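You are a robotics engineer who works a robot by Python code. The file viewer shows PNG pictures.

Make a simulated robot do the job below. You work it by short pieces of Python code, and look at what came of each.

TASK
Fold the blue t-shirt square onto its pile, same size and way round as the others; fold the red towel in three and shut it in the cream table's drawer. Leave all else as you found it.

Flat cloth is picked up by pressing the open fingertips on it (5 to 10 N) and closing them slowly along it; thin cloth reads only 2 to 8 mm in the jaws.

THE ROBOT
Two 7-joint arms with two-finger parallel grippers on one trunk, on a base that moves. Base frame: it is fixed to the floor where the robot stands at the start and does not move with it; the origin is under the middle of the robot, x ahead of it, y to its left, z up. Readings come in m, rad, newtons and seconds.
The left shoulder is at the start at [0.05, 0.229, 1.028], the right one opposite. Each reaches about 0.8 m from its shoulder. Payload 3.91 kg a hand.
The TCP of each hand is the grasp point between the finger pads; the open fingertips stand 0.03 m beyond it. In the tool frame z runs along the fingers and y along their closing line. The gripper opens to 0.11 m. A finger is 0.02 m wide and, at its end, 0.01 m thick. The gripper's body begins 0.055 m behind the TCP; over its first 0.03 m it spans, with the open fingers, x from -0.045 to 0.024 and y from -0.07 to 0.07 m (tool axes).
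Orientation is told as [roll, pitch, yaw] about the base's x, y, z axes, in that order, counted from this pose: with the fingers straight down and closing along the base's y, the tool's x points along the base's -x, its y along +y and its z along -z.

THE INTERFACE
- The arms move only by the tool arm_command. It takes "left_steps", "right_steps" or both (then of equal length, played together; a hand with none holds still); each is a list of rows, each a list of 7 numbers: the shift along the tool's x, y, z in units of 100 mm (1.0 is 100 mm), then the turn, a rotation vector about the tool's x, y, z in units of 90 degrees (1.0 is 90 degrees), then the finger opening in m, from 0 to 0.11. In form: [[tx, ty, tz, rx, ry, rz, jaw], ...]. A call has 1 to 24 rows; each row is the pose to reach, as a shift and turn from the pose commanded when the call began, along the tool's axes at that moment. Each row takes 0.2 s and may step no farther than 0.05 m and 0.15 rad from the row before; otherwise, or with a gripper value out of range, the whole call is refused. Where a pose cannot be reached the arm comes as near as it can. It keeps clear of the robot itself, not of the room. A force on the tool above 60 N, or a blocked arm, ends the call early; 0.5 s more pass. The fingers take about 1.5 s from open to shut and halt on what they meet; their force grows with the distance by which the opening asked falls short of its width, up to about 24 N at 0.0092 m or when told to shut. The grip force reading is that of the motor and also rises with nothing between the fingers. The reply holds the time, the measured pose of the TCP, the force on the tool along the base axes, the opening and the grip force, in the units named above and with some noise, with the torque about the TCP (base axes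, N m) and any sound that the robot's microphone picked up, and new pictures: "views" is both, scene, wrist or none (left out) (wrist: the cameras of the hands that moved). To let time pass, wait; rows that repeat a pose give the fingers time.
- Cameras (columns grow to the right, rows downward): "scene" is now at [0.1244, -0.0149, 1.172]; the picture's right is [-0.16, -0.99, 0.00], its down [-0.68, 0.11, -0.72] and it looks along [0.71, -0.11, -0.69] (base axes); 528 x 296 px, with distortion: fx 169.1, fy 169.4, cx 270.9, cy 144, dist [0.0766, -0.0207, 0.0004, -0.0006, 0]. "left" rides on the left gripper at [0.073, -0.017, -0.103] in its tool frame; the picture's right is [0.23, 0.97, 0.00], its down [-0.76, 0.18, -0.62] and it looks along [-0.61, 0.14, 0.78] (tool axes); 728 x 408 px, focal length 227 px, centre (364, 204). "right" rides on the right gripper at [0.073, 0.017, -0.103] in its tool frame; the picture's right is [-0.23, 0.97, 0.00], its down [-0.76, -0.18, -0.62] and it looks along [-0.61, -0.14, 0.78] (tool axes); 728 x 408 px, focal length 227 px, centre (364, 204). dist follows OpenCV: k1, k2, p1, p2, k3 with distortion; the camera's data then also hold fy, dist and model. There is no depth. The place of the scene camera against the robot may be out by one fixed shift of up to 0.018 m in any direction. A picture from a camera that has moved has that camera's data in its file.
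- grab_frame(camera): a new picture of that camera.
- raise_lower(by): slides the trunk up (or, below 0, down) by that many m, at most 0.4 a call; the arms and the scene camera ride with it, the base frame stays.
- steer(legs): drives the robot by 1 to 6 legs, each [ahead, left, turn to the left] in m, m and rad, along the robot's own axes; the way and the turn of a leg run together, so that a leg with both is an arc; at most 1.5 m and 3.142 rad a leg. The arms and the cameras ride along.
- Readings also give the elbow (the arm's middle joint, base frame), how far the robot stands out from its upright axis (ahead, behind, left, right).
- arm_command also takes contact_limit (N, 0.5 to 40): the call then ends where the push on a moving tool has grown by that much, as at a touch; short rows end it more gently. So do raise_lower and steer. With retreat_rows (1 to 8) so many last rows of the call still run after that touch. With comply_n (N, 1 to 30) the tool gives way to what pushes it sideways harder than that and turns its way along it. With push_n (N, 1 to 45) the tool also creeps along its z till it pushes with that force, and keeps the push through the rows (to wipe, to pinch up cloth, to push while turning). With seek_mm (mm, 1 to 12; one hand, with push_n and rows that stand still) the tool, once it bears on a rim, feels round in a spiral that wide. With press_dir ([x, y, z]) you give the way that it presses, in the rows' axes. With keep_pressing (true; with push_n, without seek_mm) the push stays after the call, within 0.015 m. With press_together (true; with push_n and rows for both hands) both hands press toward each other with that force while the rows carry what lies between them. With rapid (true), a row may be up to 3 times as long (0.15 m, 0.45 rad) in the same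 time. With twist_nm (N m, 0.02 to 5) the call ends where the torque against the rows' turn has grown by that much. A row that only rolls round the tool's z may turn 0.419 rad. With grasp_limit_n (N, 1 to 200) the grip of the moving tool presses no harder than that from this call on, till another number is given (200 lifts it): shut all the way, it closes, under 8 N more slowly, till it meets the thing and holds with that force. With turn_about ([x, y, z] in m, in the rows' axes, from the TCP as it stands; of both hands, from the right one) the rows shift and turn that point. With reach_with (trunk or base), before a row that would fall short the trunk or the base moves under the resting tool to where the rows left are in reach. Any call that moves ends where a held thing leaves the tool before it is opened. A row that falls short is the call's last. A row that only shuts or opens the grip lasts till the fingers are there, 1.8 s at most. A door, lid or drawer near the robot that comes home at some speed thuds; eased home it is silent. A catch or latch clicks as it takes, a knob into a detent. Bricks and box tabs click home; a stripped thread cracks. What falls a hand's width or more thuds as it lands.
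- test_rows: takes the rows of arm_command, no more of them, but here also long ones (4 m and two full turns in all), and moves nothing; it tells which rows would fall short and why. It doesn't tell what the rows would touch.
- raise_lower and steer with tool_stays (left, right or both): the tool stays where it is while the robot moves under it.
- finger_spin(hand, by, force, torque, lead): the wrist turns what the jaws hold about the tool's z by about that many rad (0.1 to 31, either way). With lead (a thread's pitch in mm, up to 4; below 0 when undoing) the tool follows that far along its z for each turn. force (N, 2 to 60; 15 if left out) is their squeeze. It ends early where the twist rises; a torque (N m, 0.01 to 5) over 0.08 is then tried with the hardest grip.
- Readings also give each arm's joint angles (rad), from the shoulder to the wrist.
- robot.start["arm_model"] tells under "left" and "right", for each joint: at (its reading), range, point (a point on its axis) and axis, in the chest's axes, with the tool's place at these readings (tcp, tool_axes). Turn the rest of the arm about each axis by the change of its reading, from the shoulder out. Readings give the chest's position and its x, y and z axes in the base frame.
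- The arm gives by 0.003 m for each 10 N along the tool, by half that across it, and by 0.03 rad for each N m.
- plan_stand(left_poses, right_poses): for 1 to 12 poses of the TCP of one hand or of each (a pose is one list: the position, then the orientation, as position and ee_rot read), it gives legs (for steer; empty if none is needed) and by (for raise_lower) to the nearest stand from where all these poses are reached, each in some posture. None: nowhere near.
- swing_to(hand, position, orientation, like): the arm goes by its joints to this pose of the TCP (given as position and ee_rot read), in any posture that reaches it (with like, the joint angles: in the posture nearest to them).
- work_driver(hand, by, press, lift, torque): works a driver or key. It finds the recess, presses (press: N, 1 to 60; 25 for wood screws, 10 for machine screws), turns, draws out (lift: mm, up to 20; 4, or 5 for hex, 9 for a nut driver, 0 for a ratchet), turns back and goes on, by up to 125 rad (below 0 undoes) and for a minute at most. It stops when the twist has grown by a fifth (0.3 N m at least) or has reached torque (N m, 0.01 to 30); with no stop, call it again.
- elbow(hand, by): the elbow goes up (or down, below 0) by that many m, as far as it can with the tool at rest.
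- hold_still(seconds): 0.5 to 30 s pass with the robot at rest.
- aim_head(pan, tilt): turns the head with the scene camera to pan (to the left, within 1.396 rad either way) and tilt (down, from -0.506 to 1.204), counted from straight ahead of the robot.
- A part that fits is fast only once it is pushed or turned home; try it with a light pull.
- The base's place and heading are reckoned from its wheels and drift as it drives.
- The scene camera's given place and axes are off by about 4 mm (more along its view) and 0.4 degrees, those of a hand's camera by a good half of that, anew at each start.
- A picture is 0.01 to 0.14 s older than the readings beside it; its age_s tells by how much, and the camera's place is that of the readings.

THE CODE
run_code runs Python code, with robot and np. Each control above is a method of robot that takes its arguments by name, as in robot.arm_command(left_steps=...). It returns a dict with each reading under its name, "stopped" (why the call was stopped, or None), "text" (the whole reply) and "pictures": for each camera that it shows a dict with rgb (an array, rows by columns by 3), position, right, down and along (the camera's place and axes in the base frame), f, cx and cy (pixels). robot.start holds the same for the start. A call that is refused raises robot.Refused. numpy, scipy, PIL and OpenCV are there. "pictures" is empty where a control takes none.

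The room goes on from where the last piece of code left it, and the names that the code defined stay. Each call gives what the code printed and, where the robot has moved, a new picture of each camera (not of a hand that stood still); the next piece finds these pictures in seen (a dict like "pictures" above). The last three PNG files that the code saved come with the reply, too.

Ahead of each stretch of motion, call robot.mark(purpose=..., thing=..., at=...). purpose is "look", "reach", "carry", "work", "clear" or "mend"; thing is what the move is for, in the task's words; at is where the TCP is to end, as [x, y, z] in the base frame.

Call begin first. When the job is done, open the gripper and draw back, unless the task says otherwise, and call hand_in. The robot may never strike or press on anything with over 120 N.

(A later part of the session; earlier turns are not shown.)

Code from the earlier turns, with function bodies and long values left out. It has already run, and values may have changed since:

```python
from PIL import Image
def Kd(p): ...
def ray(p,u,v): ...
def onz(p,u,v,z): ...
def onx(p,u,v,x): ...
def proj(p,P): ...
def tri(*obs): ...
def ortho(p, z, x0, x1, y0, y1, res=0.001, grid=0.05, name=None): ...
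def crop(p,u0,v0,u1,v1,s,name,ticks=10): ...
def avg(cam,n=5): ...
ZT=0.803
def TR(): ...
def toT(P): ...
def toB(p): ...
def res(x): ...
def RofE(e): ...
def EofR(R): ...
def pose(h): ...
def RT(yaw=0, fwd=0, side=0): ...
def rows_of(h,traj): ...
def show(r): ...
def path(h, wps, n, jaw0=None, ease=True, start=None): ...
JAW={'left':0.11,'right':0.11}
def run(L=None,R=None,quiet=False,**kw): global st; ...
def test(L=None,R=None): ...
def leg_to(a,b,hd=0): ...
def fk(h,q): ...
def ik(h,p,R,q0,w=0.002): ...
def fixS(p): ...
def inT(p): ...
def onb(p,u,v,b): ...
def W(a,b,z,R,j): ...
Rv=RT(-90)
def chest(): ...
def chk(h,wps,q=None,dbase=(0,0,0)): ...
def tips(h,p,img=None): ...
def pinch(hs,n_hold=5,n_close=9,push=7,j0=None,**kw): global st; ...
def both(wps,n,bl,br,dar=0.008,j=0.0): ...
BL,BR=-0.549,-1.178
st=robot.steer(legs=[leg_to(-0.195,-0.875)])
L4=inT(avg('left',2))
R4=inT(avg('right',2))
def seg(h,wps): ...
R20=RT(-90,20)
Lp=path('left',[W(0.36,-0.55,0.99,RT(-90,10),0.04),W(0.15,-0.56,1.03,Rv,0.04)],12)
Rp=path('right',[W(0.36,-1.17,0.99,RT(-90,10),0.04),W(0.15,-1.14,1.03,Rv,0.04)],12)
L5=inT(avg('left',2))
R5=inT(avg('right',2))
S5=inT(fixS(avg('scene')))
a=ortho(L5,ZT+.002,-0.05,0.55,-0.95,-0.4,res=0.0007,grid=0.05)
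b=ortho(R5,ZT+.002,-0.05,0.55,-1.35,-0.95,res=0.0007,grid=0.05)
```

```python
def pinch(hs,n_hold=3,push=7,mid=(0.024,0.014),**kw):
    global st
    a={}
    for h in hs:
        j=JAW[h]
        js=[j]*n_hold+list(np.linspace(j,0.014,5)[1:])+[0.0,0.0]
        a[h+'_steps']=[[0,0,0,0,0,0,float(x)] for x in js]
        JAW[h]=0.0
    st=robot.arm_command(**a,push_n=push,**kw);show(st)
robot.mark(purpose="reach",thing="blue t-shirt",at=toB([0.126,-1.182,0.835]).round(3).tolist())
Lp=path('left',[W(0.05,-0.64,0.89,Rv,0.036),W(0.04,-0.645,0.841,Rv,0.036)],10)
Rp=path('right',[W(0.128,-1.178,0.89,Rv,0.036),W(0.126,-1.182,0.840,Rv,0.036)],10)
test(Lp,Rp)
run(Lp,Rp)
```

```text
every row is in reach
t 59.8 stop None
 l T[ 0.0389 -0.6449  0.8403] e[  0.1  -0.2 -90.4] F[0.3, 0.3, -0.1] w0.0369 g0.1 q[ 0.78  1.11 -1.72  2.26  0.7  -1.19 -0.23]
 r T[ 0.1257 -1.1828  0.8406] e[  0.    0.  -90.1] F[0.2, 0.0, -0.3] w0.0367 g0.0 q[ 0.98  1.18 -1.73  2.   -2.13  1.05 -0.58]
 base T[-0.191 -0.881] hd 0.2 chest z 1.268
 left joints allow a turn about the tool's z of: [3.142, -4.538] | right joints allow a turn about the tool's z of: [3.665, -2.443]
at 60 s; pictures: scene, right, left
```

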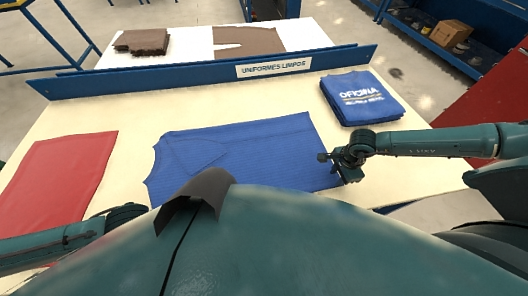

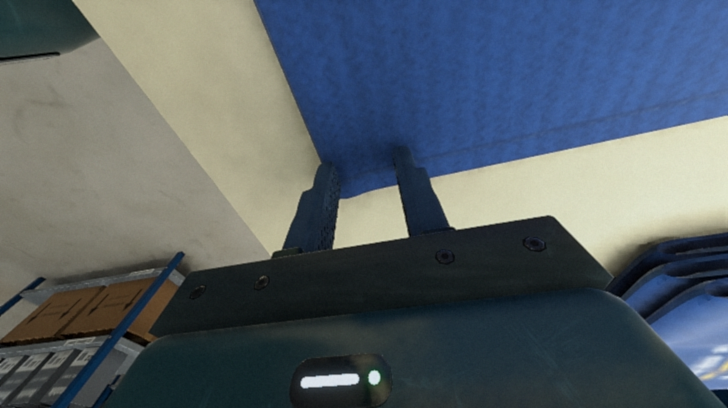

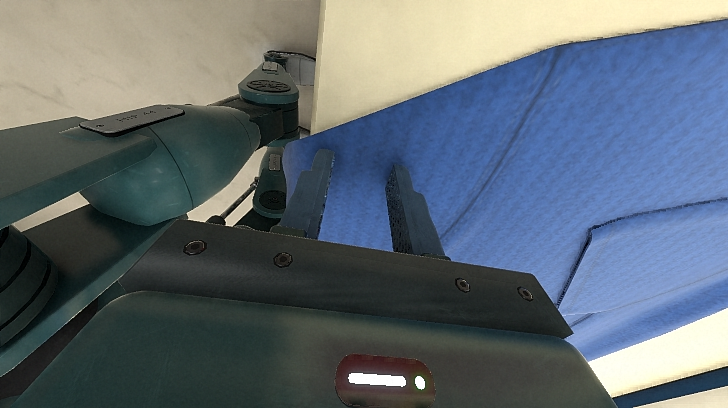

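```python
def pinch(hs,n_hold=3,push=7,keep=0,n=4,**kw):
    # keep=+1: the finger on the tool's +y side stays where it is
    global st
    a={}
    for h in hs:
        j=JAW[h];k=keep[h] if isinstance(keep,dict) else keep
        js=[j]*n_hold+list(np.linspace(j,0.014,n+1)[1:])+[0.0,0.0]
        a[h+'_steps']=[[0,k*(j-max(x,0.006))/2/0.1,0,0,0,0,float(x)] for x in js]
        JAW[h]=0.0
    st=robot.arm_command(**a,push_n=push,**kw);show(st)
robot.mark(purpose="work",thing="blue t-shirt",at=toB([0.14,-1.182,0.833]).round(3).tolist())
pinch(['left','right'],n_hold=4,keep=1)
S6=inT(fixS(avg('scene')))
ortho(S6,ZT+.002,-0.05,0.55,-1.35,-0.4,res=0.0007,grid=0.05,name='b.png');
```

```text
t 62.1 stop None
 l T[ 0.0536 -0.6459  0.8337] e[  0.   -0.3 -90.1] F[-1.3, 0.9, 7.5] w0.0022 g23.5 q[ 0.79  1.08 -1.7   2.2   0.74 -1.18 -0.26]
 r T[ 0.1399 -1.1823  0.8328] e[  0.2  -0.1 -90.2] F[-1.4, -0.2, 7.5] w0.0058 g3.3 q[ 0.97  1.14 -1.72  1.93 -2.11  1.04 -0.61]
 base T[-0.191 -0.881] hd 0.2 chest z 1.268
 left joints allow a turn about the tool's z of: [3.142, -4.538] | right joints allow a turn about the tool's z of: [3.665, -2.443]
at 62 s; pictures: scene, right, left, b.png
```

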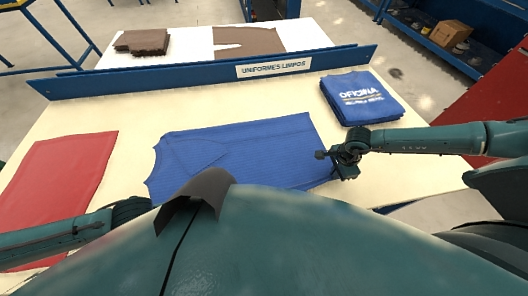

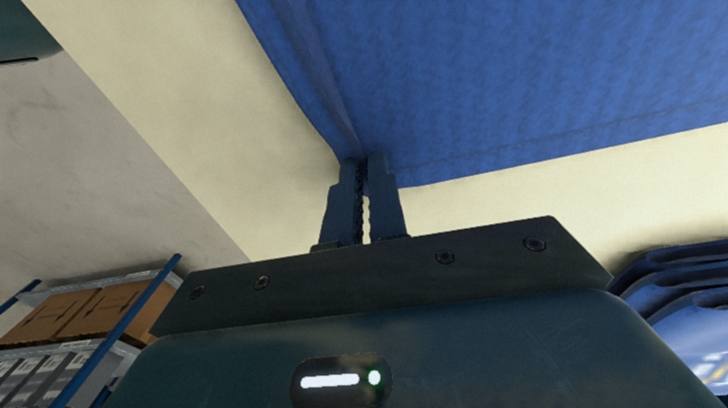

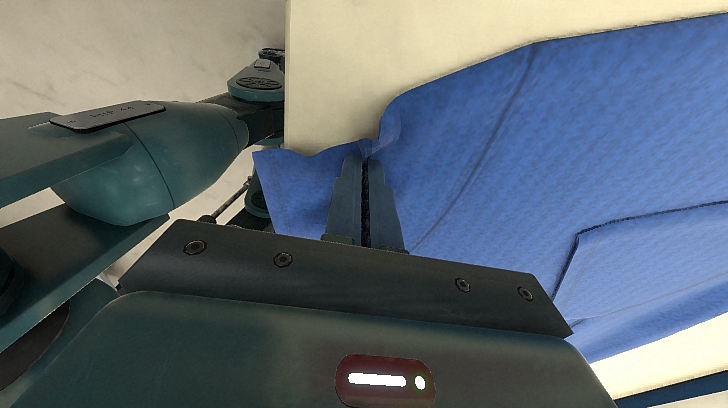

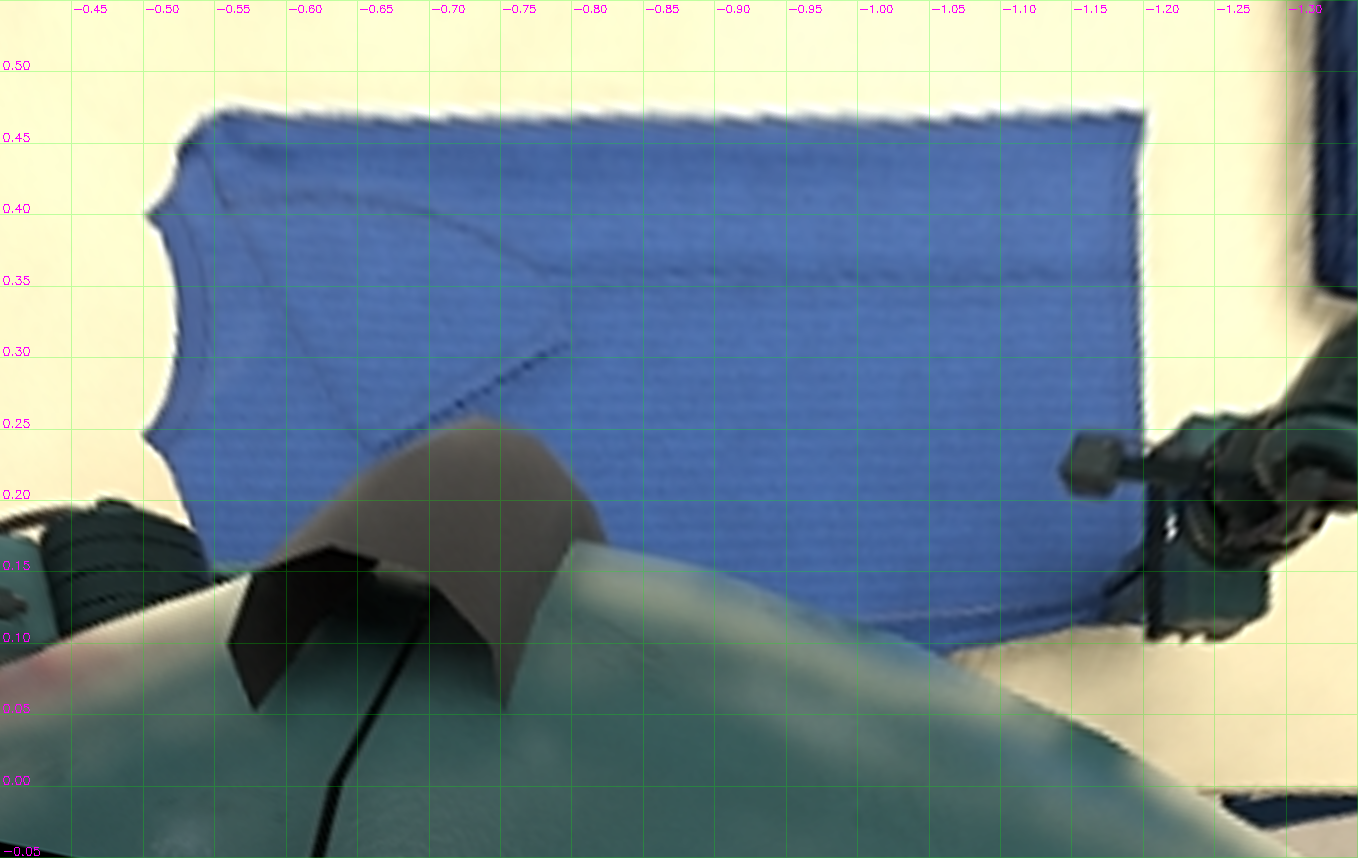

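```python
def arc(h,a0,a1,b,hp,h1,n,R=None,b1=None):
    R=Rv if R is None else R; b1=b if b1 is None else b1
    t=np.arange(1,n+1)/n;t=0.5*t+0.5*(3*t*t-2*t**3);o=[]
    for x in t:
        s=(1-np.cos(np.pi*x))/2
        o.append((toB([a0+(a1-a0)*s,b+(b1-b)*s,0.834+hp*np.sin(np.pi*x)+h1*s]),R,0.0))
    return o
Lp=arc('left',0.0536,0.308,-0.645,0.10,0.014,16)
Rp=arc('right',0.140,0.247,-1.183,0.042,0.009,16)
test(Lp,Rp)
robot.mark(purpose="work",thing="blue t-shirt",at=Rp[-1][0].round(3).tolist())
run(Lp,Rp)
S6=inT(fixS(avg('scene')));L6=inT(avg('left',2));R6=inT(avg('right',2))
ortho(S6,ZT+.002,-0.05,0.55,-1.35,-0.4,res=0.0007,grid=0.05,name='b.png');
a=ortho(L6,ZT+.004,0.05,0.55,-0.85,-0.45,res=0.0006,grid=0.05)
b=ortho(R6,ZT+.004,0.05,0.55,-1.35,-1.0,res=0.0006,grid=0.05)
Image.fromarray(np.hstack([a,b])).save('a.png')
```

```text
every row is in reach
t 65.9 stop None
 l T[ 0.3085 -0.6447  0.8456] e[  0.1   0.1 -90.1] F[-0.2, -0.1, 0.3] w0.0022 g24.0 q[ 1.04  0.65 -1.49  1.32  1.21 -1.24 -0.86]
 r T[ 0.2475 -1.1827  0.8402] e[ -0.3   0.1 -89.9] F[0.0, 0.9, 1.2] w0.0031 g24.7 q[ 1.06  0.93 -1.62  1.56 -1.89  1.12 -0.86]
 base T[-0.191 -0.881] hd 0.2 chest z 1.268
 left joints allow a turn about the tool's z of: [2.094, -4.014] | right joints allow a turn about the tool's z of: [4.014, -2.094]
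at 66 s; pictures: scene, right, left, b.png, a.png
```

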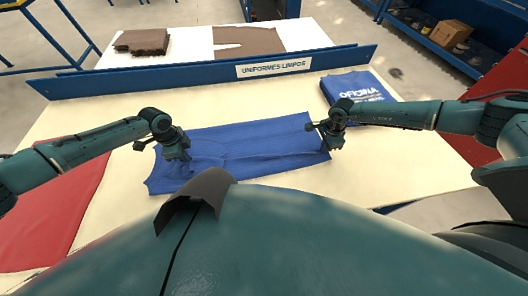

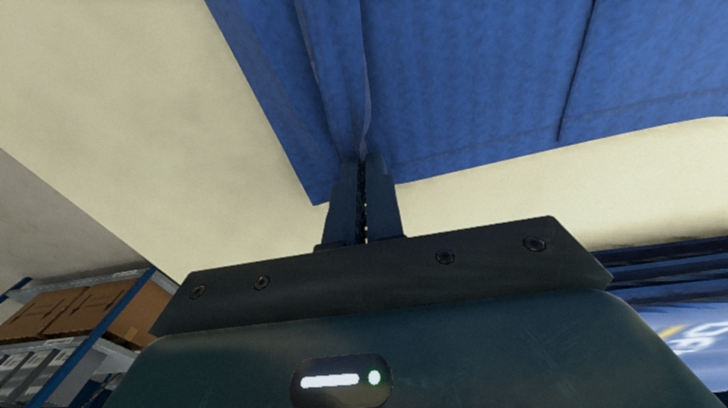

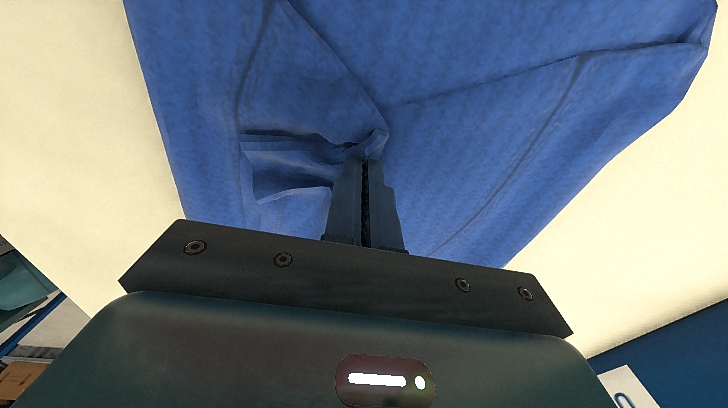

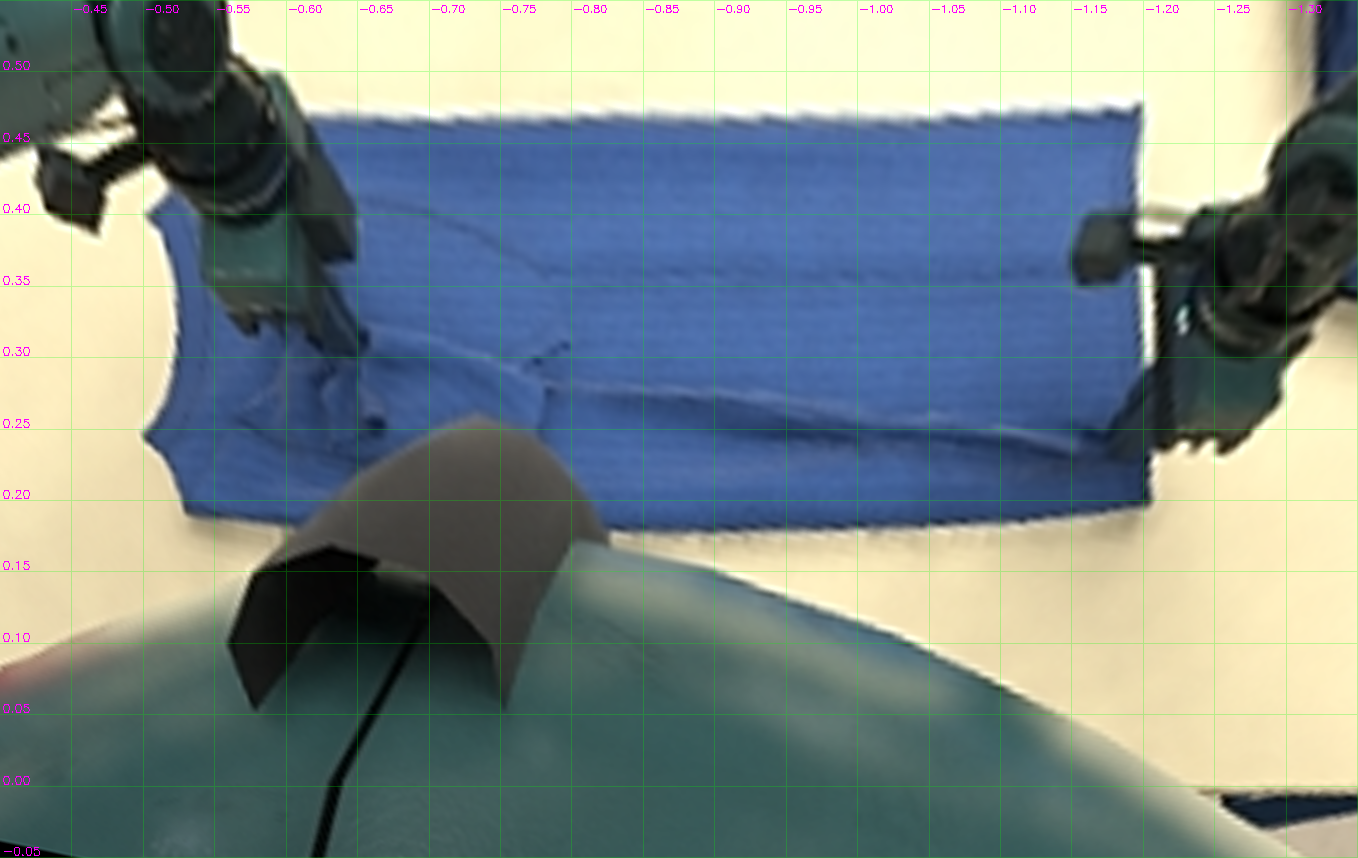

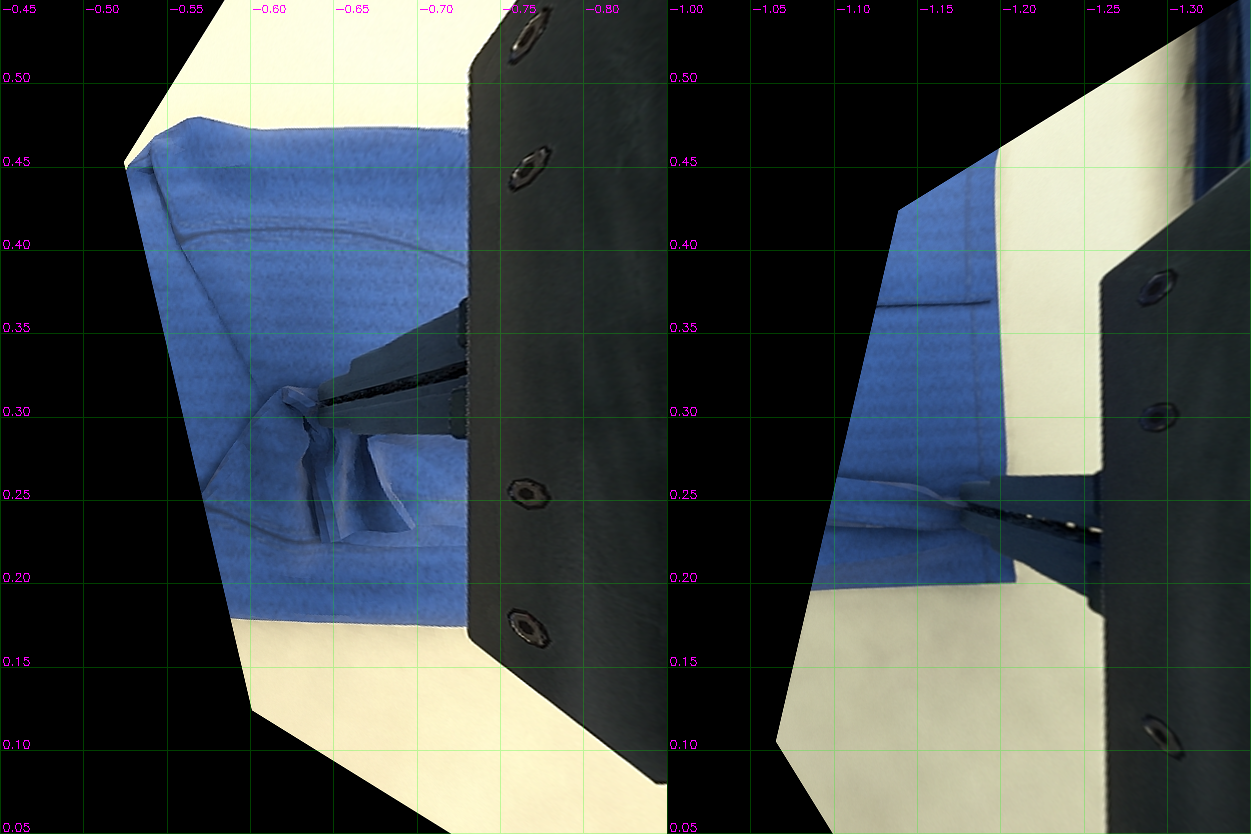

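```python
robot.mark(purpose="work",thing="blue t-shirt",at=toB([0.257,-1.183,0.843]).round(3).tolist())
def rel(h,a,b,z,da,R=None,sgn=1):
    R=Rv if R is None else R
    return seg(h,[((a+da*.5,b,z+.002),R,0),((a+da,b,z+.002),R,0),((a+da+.004,b,z+.002),R,0.016),((a+da+.012,b,z+.002),R,0.03),((a+da+.018,b,z+.003),R,0.04),((a+da+.023,b,z+.004),R,0.04),((a+da+.032,b,z+.008),R,0.04),((a+da+.038,b,z+.025),R,0.04),((a+da+.038,b,z+.06),R,0.04)])
Lp=rel('left',0.3085,-0.645,0.847,0.017);Rp=rel('right',0.2475,-1.183,0.841,0.009)
run(Lp,Rp)
robot.mark(purpose="clear",thing="blue t-shirt",at=toB([0.27,-1.16,1.0]).round(3).tolist())
Lp=path('left',[W(0.36,-0.58,0.98,Rv,0.045),W(0.36,-0.50,1.02,Rv,0.045)],7)
Rp=path('right',[W(0.28,-1.17,0.98,Rv,0.045),W(0.26,-1.14,1.02,Rv,0.045)],7)
run(Lp,Rp)
S6=inT(fixS(avg('scene')));L6=inT(avg('left',2));R6=inT(avg('right',2))
ortho(S6,ZT+.004,-0.05,0.55,-1.35,-0.4,res=0.0007,grid=0.05,name='b.png');
a=ortho(L6,ZT+.004,0.05,0.55,-0.9,-0.45,res=0.0006,grid=0.05)
b=ortho(R6,ZT+.004,0.05,0.55,-1.35,-1.0,res=0.0006,grid=0.05)
Image.fromarray(np.hstack([a,b])).save('a.png')
```

```text
t 68.6 stop None
 l T[ 0.3631 -0.6451  0.9065] e[ -0.1   0.1 -90. ] F[-0.5, 0.4, -0.3] w0.0401 g0.2 q[ 1.18  0.57 -1.45  1.15  1.31 -1.35 -0.98]
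 r T[ 0.2948 -1.1831  0.9011] e[  0.1  -0.4 -89.9] F[0.5, 0.3, -0.6] w0.0405 g0.0 q[ 1.2   0.89 -1.59  1.49 -1.8   1.25 -0.93]
 base T[-0.191 -0.881] hd 0.2 chest z 1.269
 left joints allow a turn about the tool's z of: [1.92, -4.014] | right joints allow a turn about the tool's z of: [4.014, -2.094]
t 70.4 stop None
 l T[ 0.361  -0.5005  1.0203] e[ -0.1   0.  -90. ] F[-0.2, 0.0, 0.0] w0.0432 g0.1 q[ 1.34  0.86 -1.37  1.19  1.42 -1.54 -1.25]
 r T[ 0.2599 -1.1406  1.0196] e[  0.    0.1 -90. ] F[0.6, 0.3, -0.5] w0.0445 g0.1 q[ 1.37  0.98 -1.5   1.82 -1.7   1.51 -0.72]
 base T[-0.191 -0.881] hd 0.2 chest z 1.268
 left joints allow a turn about the tool's z of: [1.745, -4.189] | right joints allow a turn about the tool's z of: [3.665, -2.269]
at 70 s; pictures: scene, right, left, b.png, a.png
```

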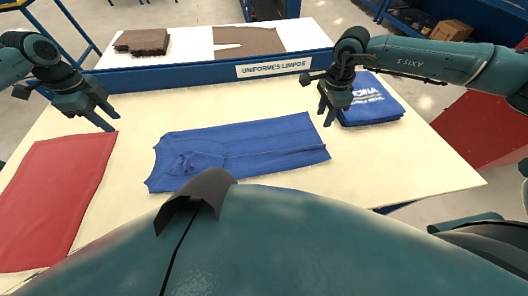

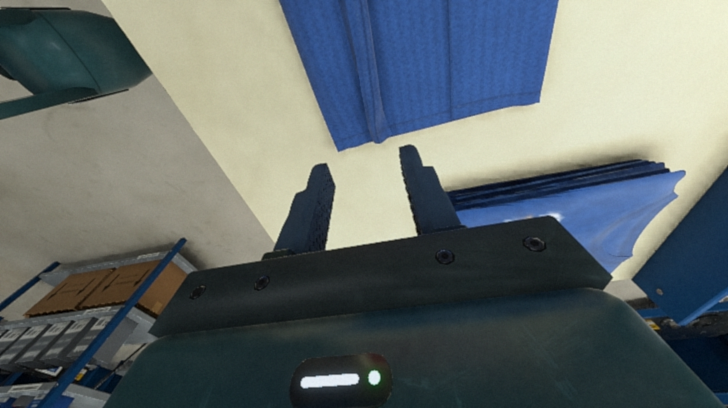

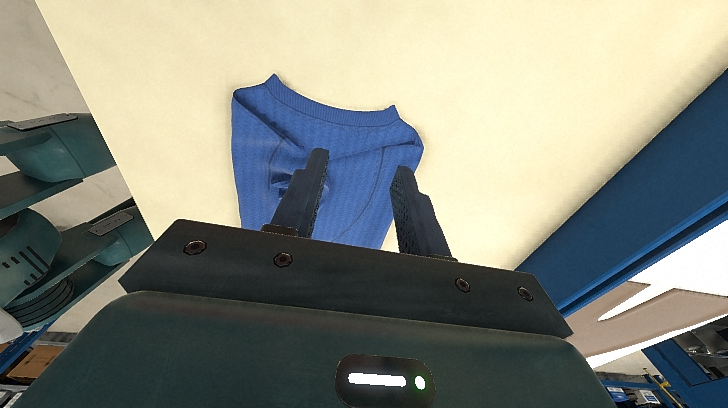

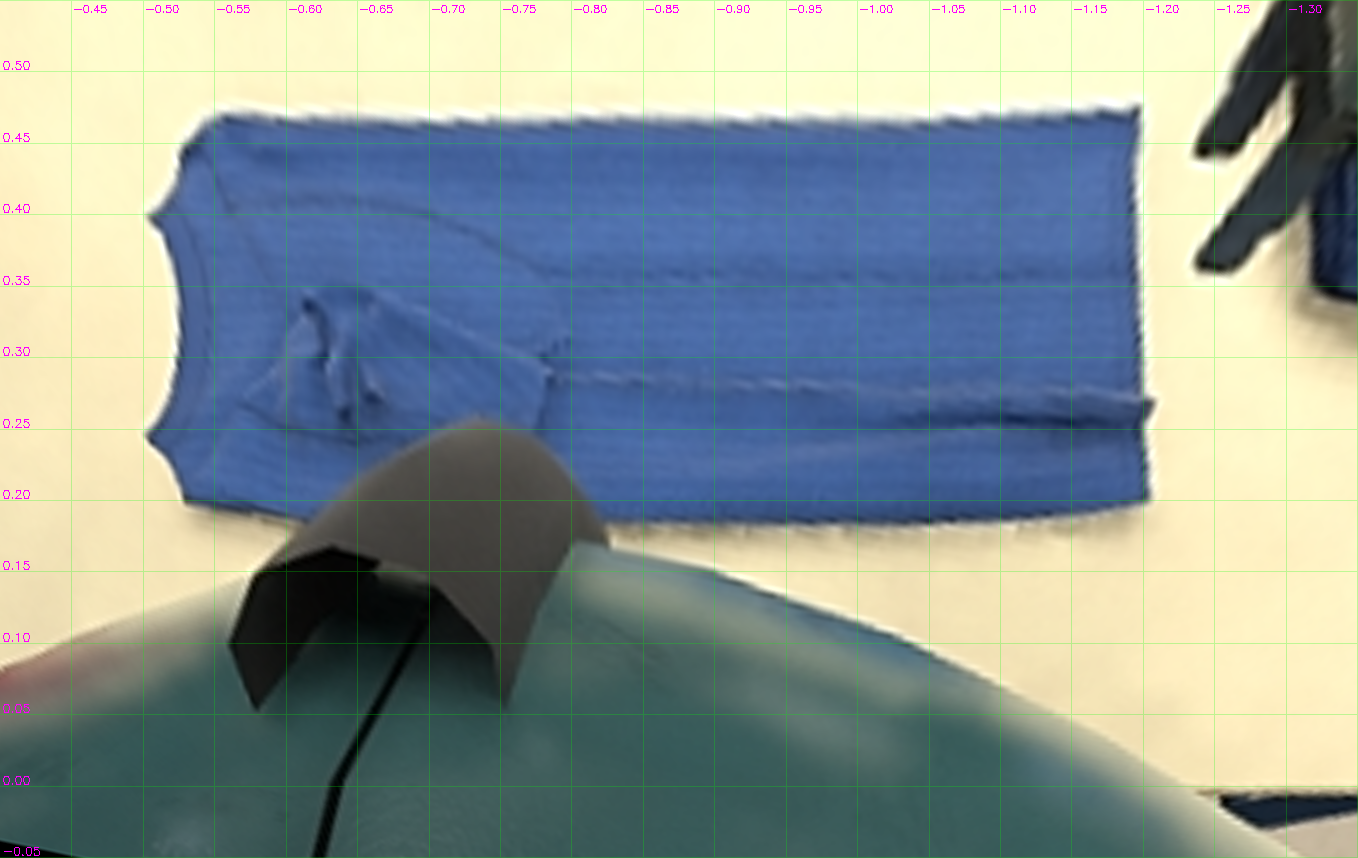

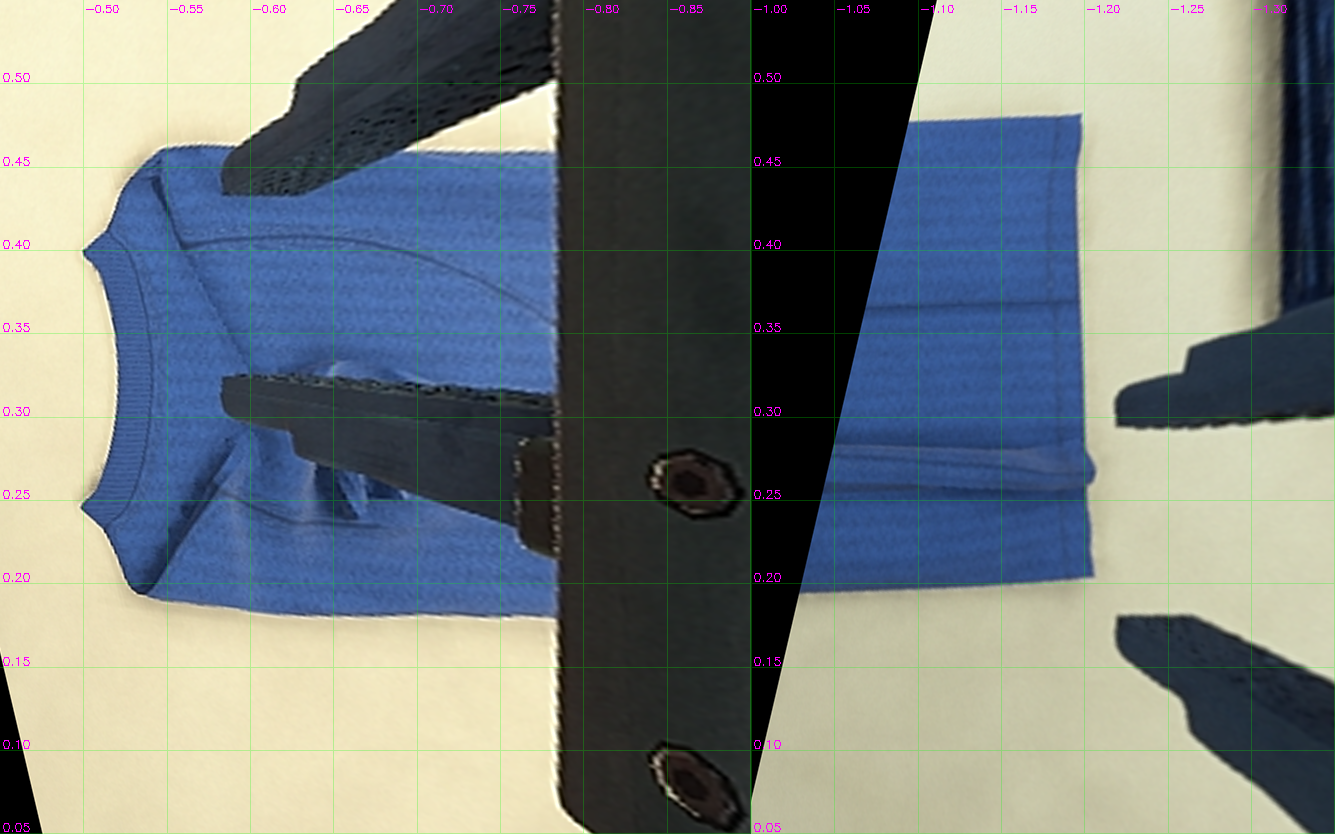

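```python
crop(L6,220,60,440,250,6,'a.png',20)
crop(S6,135,115,255,200,12,'b.png',10)
crop(R6,320,60,460,170,8,'c.png',20)
```

```text
at 70 s; pictures: a.png, b.png, c.png
```

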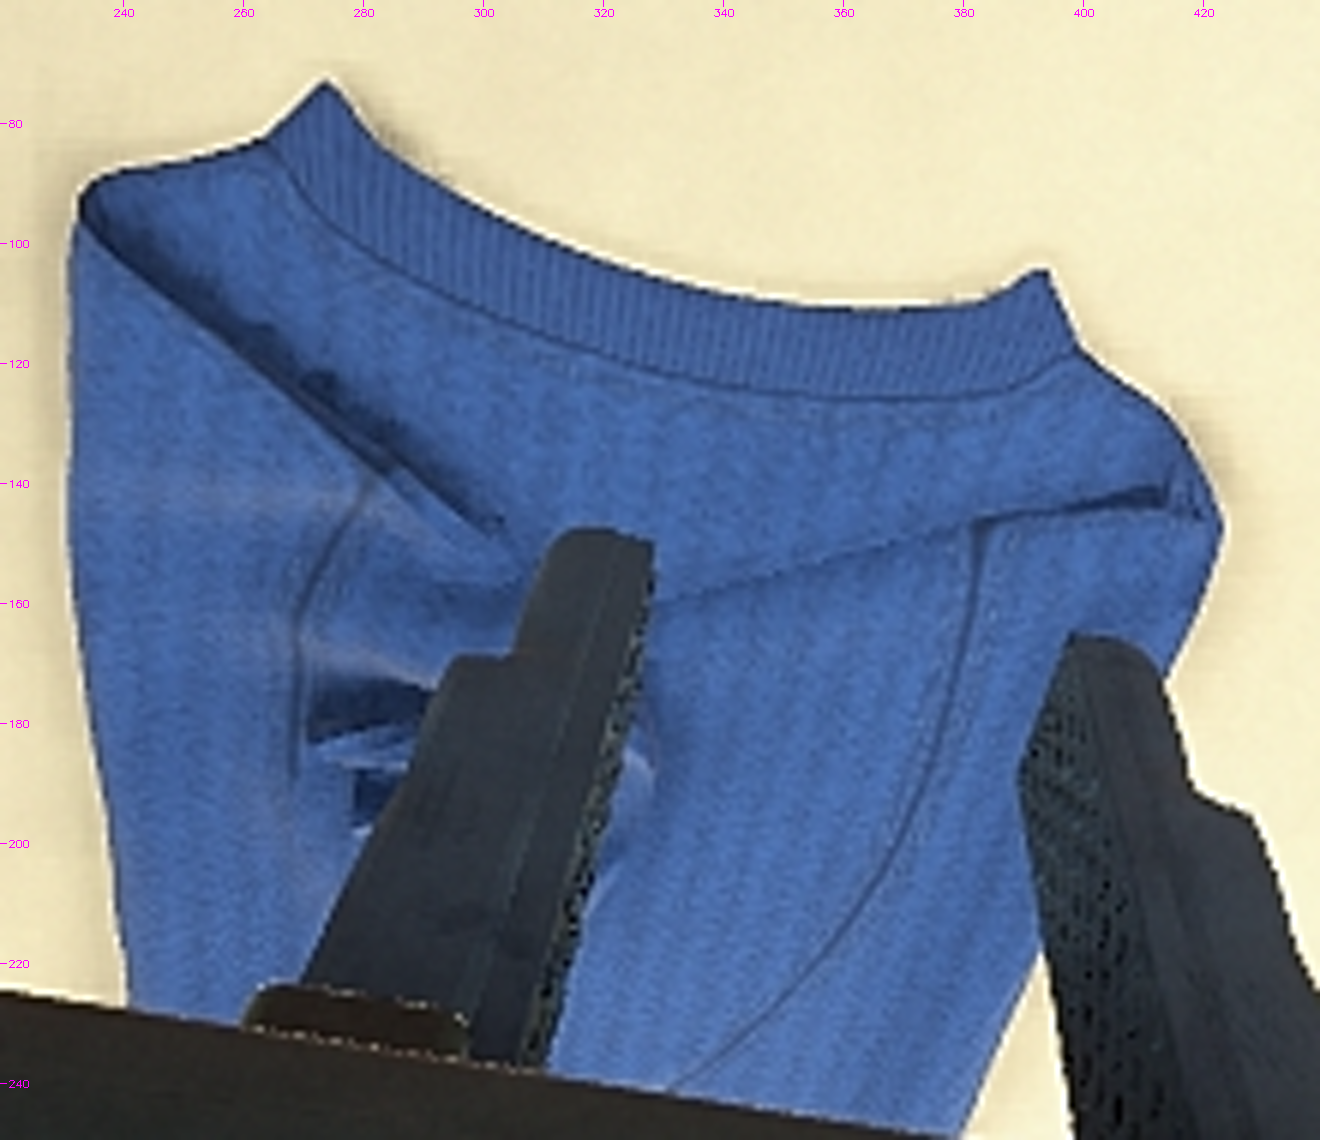

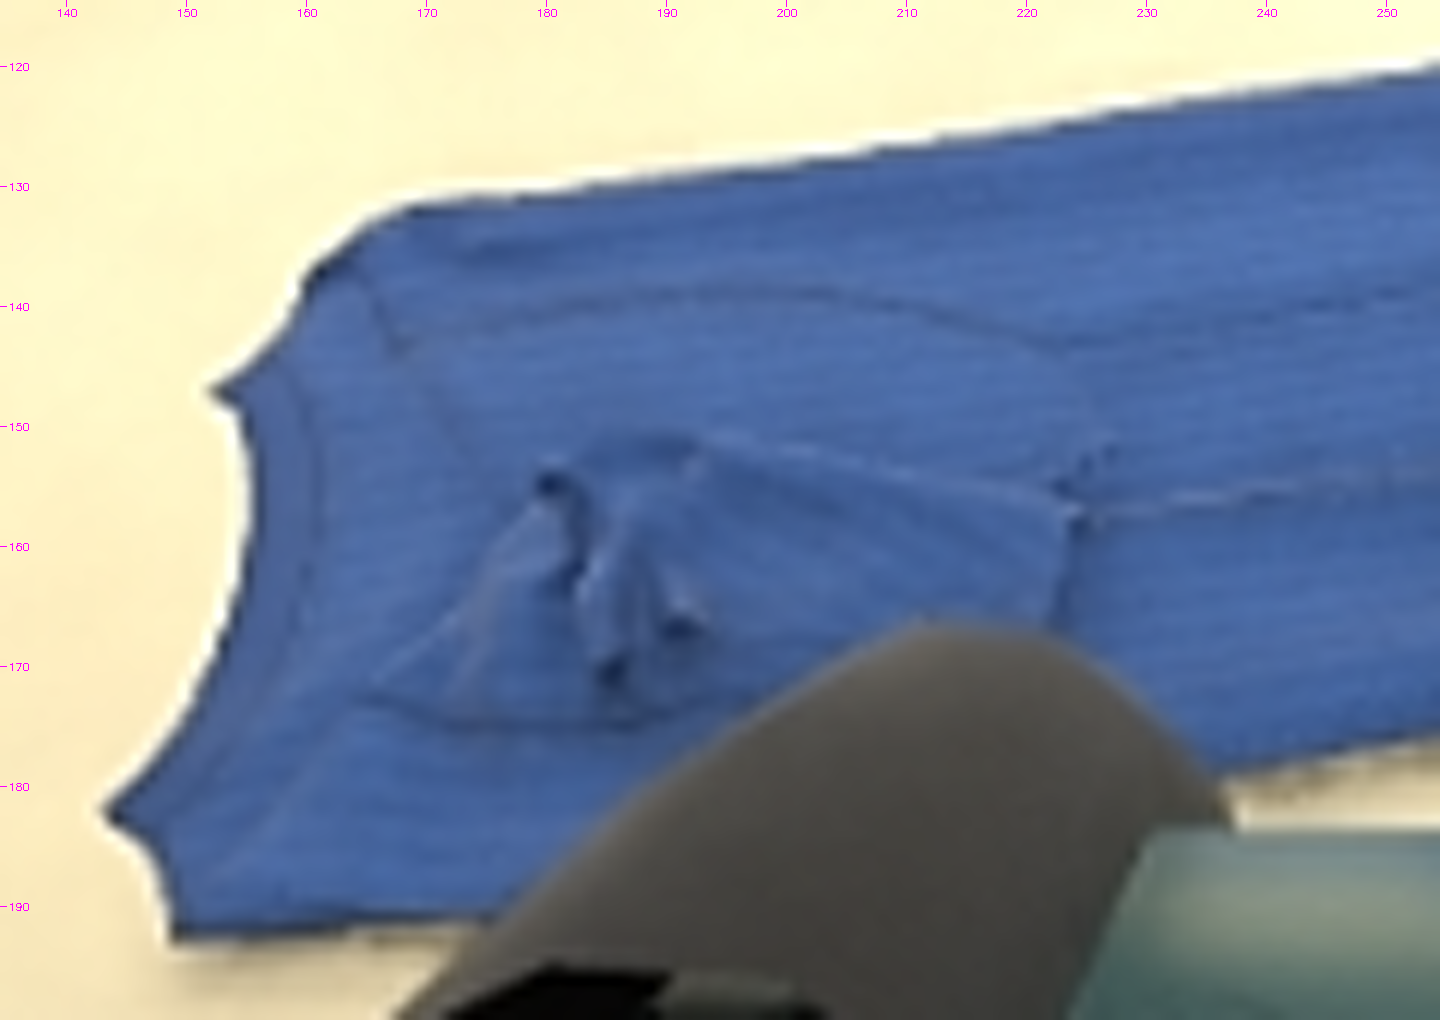

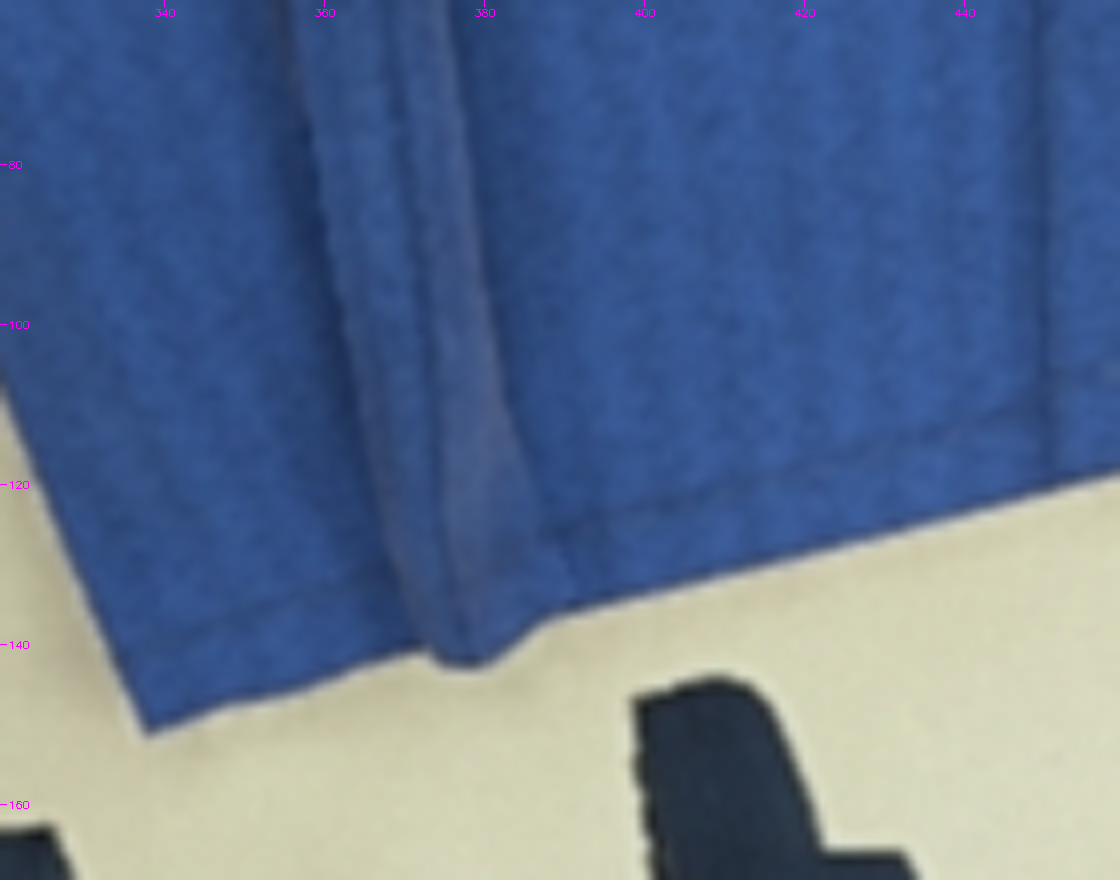

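```python
R00=RT(0)
robot.mark(purpose="mend",thing="blue t-shirt sleeve",at=toB([0.262,-0.65,0.85]).round(3).tolist())
Lp=path('left',[W(0.275,-0.62,0.95,RT(-25),0.06),W(0.262,-0.65,0.895,R00,0.06)],14)
test(Lp)
run(Lp)
L7=inT(avg('left',3))
crop(L7,220,40,520,260,5,'a.png',20)
ortho(L7,ZT+.015,0.15,0.45,-0.8,-0.5,res=0.0003,grid=0.025,name='b.png');
```

```text
every row is in reach
t 73.6 stop None
 l T[ 0.2621 -0.6497  0.8952] e[-0.2 -0.  -0.1] F[-0.1, 0.1, -0.2] w0.0592 g0.1 q[ 1.04  0.8  -1.42  1.65  1.18 -1.36  0.86]
 r T[ 0.26   -1.1403  1.0196] e[  0.    0.2 -89.9] F[0.6, 0.5, -0.6] w0.0445 g0.0 q[ 1.37  0.98 -1.5   1.82 -1.7   1.51 -0.73]
 base T[-0.191 -0.881] hd 0.2 chest z 1.267
 left joints allow a turn about the tool's z of: [3.84, -2.269]
at 74 s; pictures: scene, left, a.png, b.png
```

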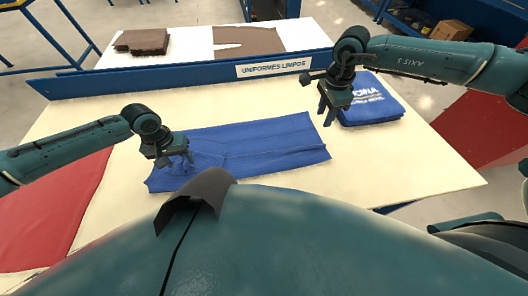

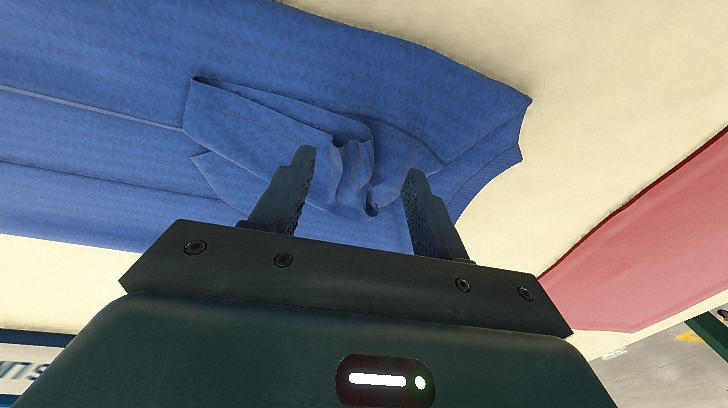

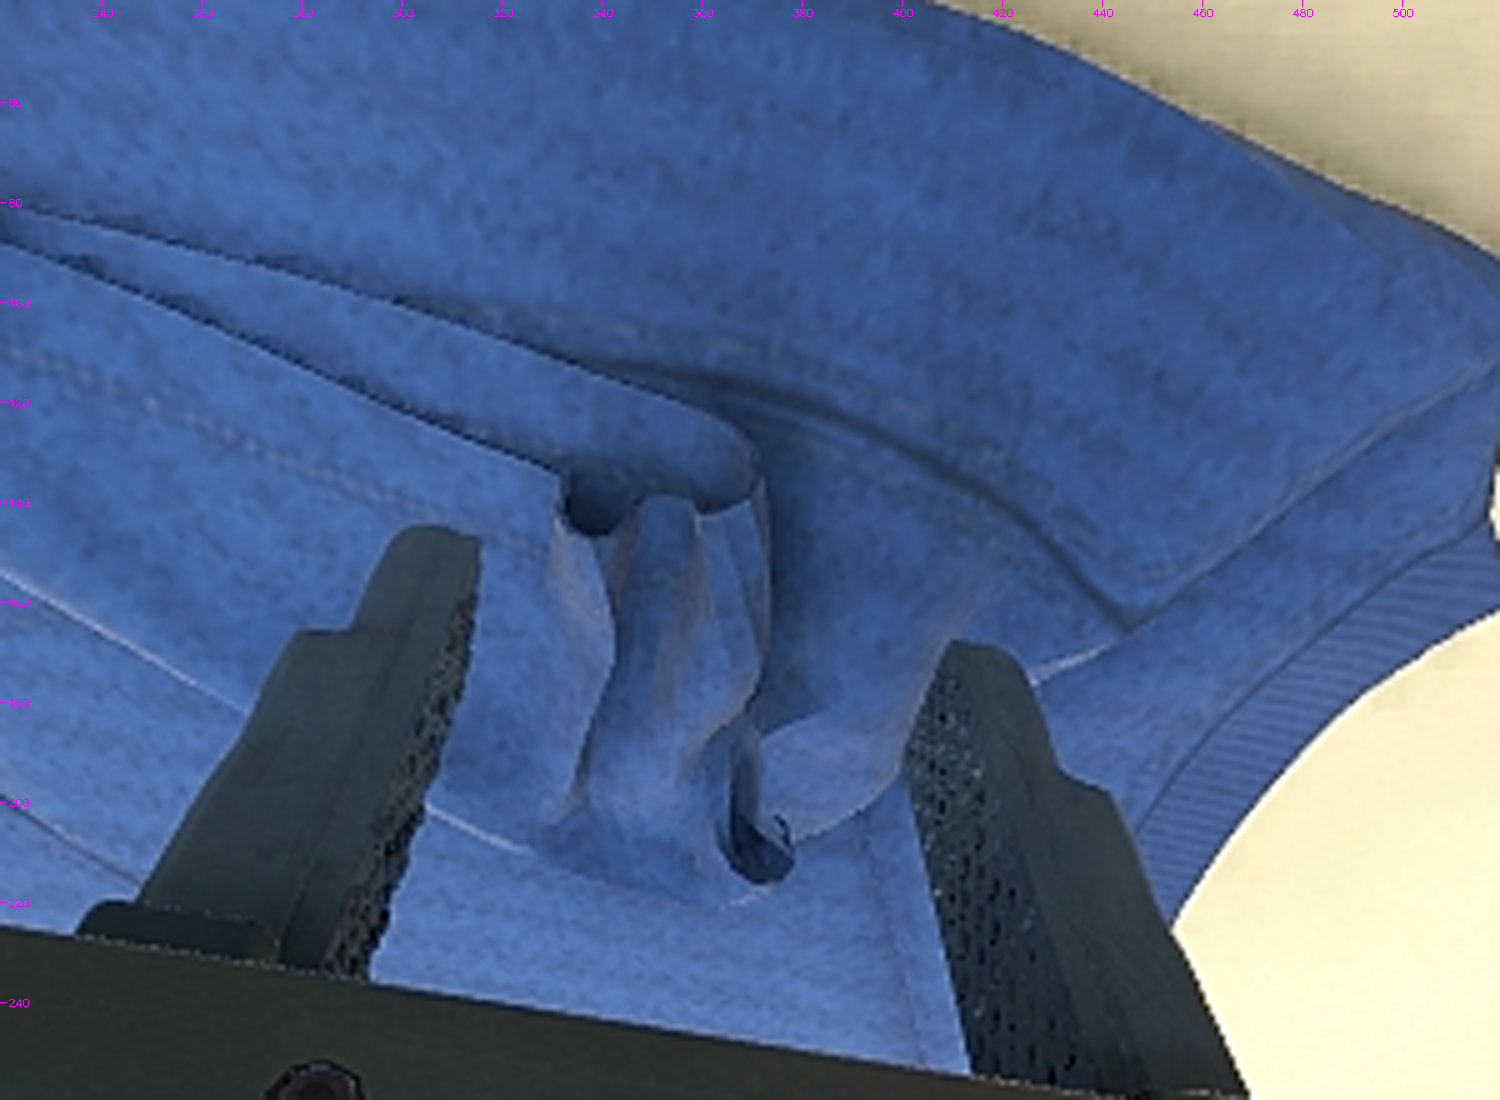

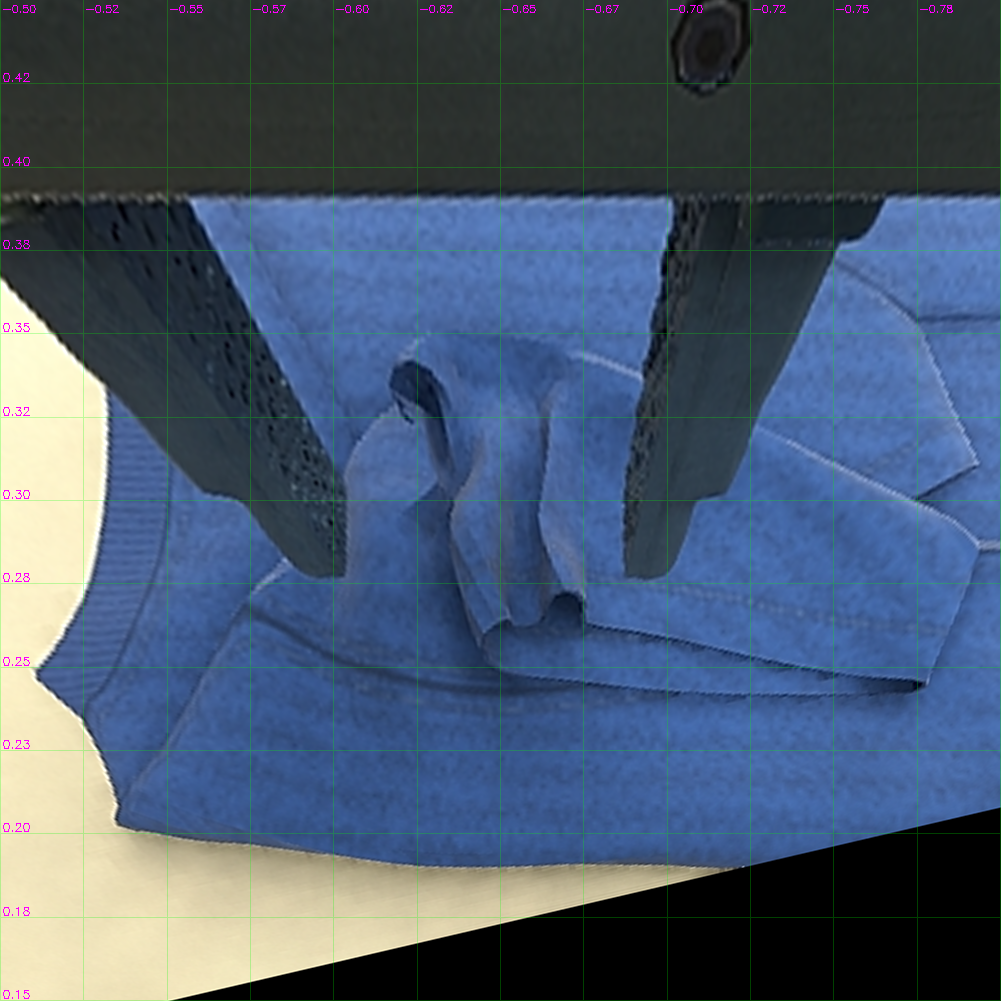

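```python
print('pleat1',tri((L7,359,142),(S6,185.3,169.5)))
print('pleat2',tri((L7,337,146),(S6,191,165.5)))
print('curl',tri((L7,372,211),(S6,180.3,154.5)))
print('seam pt',tri((L7,446,163),(L6,282,139)))
print('neck tip',tri((L7,532,98),(L6,273.5,73)))
print('pleat1 L6',tri((L7,359,142),(L6,273,185)))
```

```text
pleat1 (array([ 0.25409996, -0.65205785,  0.83208842]), [0.0042, 0.0042])
pleat2 (array([ 0.26440496, -0.66926609,  0.83105114]), [0.0013, 0.0013])
curl (array([ 0.31913366, -0.62804974,  0.83491374]), [0.0013, 0.0013])
seam pt (array([ 0.26197824, -0.57510626,  0.82286007]), [0.0019, 0.0019])
neck tip (array([ 0.21829441, -0.50347308,  0.76340493]), [0.0139, 0.0139])
pleat1 L6 (array([ 0.25365671, -0.65091162,  0.83363342]), [0.0047, 0.0047])
at 74 s; pictures: none, as the robot has not moved
```

```python
robot.mark(purpose="mend",thing="blue t-shirt sleeve",at=toB([0.408,-0.672,0.853]).round(3).tolist())
Lp=seg('left',[((0.262,-0.654,0.878),R00,0.055),((0.262,-0.657,0.86),R00,0.05),((0.262,-0.658,0.849),R00,0.05),((0.262,-0.658,0.848),R00,0.035),((0.262,-0.658,0.848),R00,0.018),((0.262,-0.658,0.848),R00,0.0),((0.262,-0.658,0.848),R00,0.0)])
run(Lp)
Lp=path('left',[W(0.275,-0.66,0.878,R00,0),W(0.32,-0.665,0.895,R00,0)],5)
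run(Lp)
L7=inT(avg('left',2))
crop(L7,180,20,560,260,4,'a.png',20)
```

```text
t 76.7 stop None
 l T[ 0.2618 -0.6577  0.848 ] e[ 0.3  0.1 -0. ] F[0.0, 0.2, -0.2] w0.0037 g22.0 q[ 0.97  0.73 -1.45  1.55  1.12 -1.29  0.85]
 r T[ 0.26   -1.1403  1.0196] e[  0.    0.2 -89.9] F[0.8, 0.6, -0.4] w0.0445 g0.0 q[ 1.37  0.98 -1.49  1.82 -1.7   1.51 -0.73]
 base T[-0.191 -0.881] hd 0.2 chest z 1.267
 left joints allow a turn about the tool's z of: [3.84, -2.269]
t 78.3 stop None
 l T[ 0.3203 -0.665   0.8951] e[-0.3  0.  -0. ] F[-0.4, 0.0, -0.4] w0.0037 g22.0 q[ 1.08  0.63 -1.38  1.38  1.21 -1.39  0.74]
 r T[ 0.2598 -1.1402  1.0197] e[  0.    0.2 -89.9] F[0.7, 0.6, -0.5] w0.0445 g0.0 q[ 1.37  0.98 -1.5   1.82 -1.7   1.51 -0.73]
 base T[-0.191 -0.881] hd 0.2 chest z 1.267
 left joints allow a turn about the tool's z of: [3.665, -2.269]
at 78 s; pictures: scene, left, a.png
```

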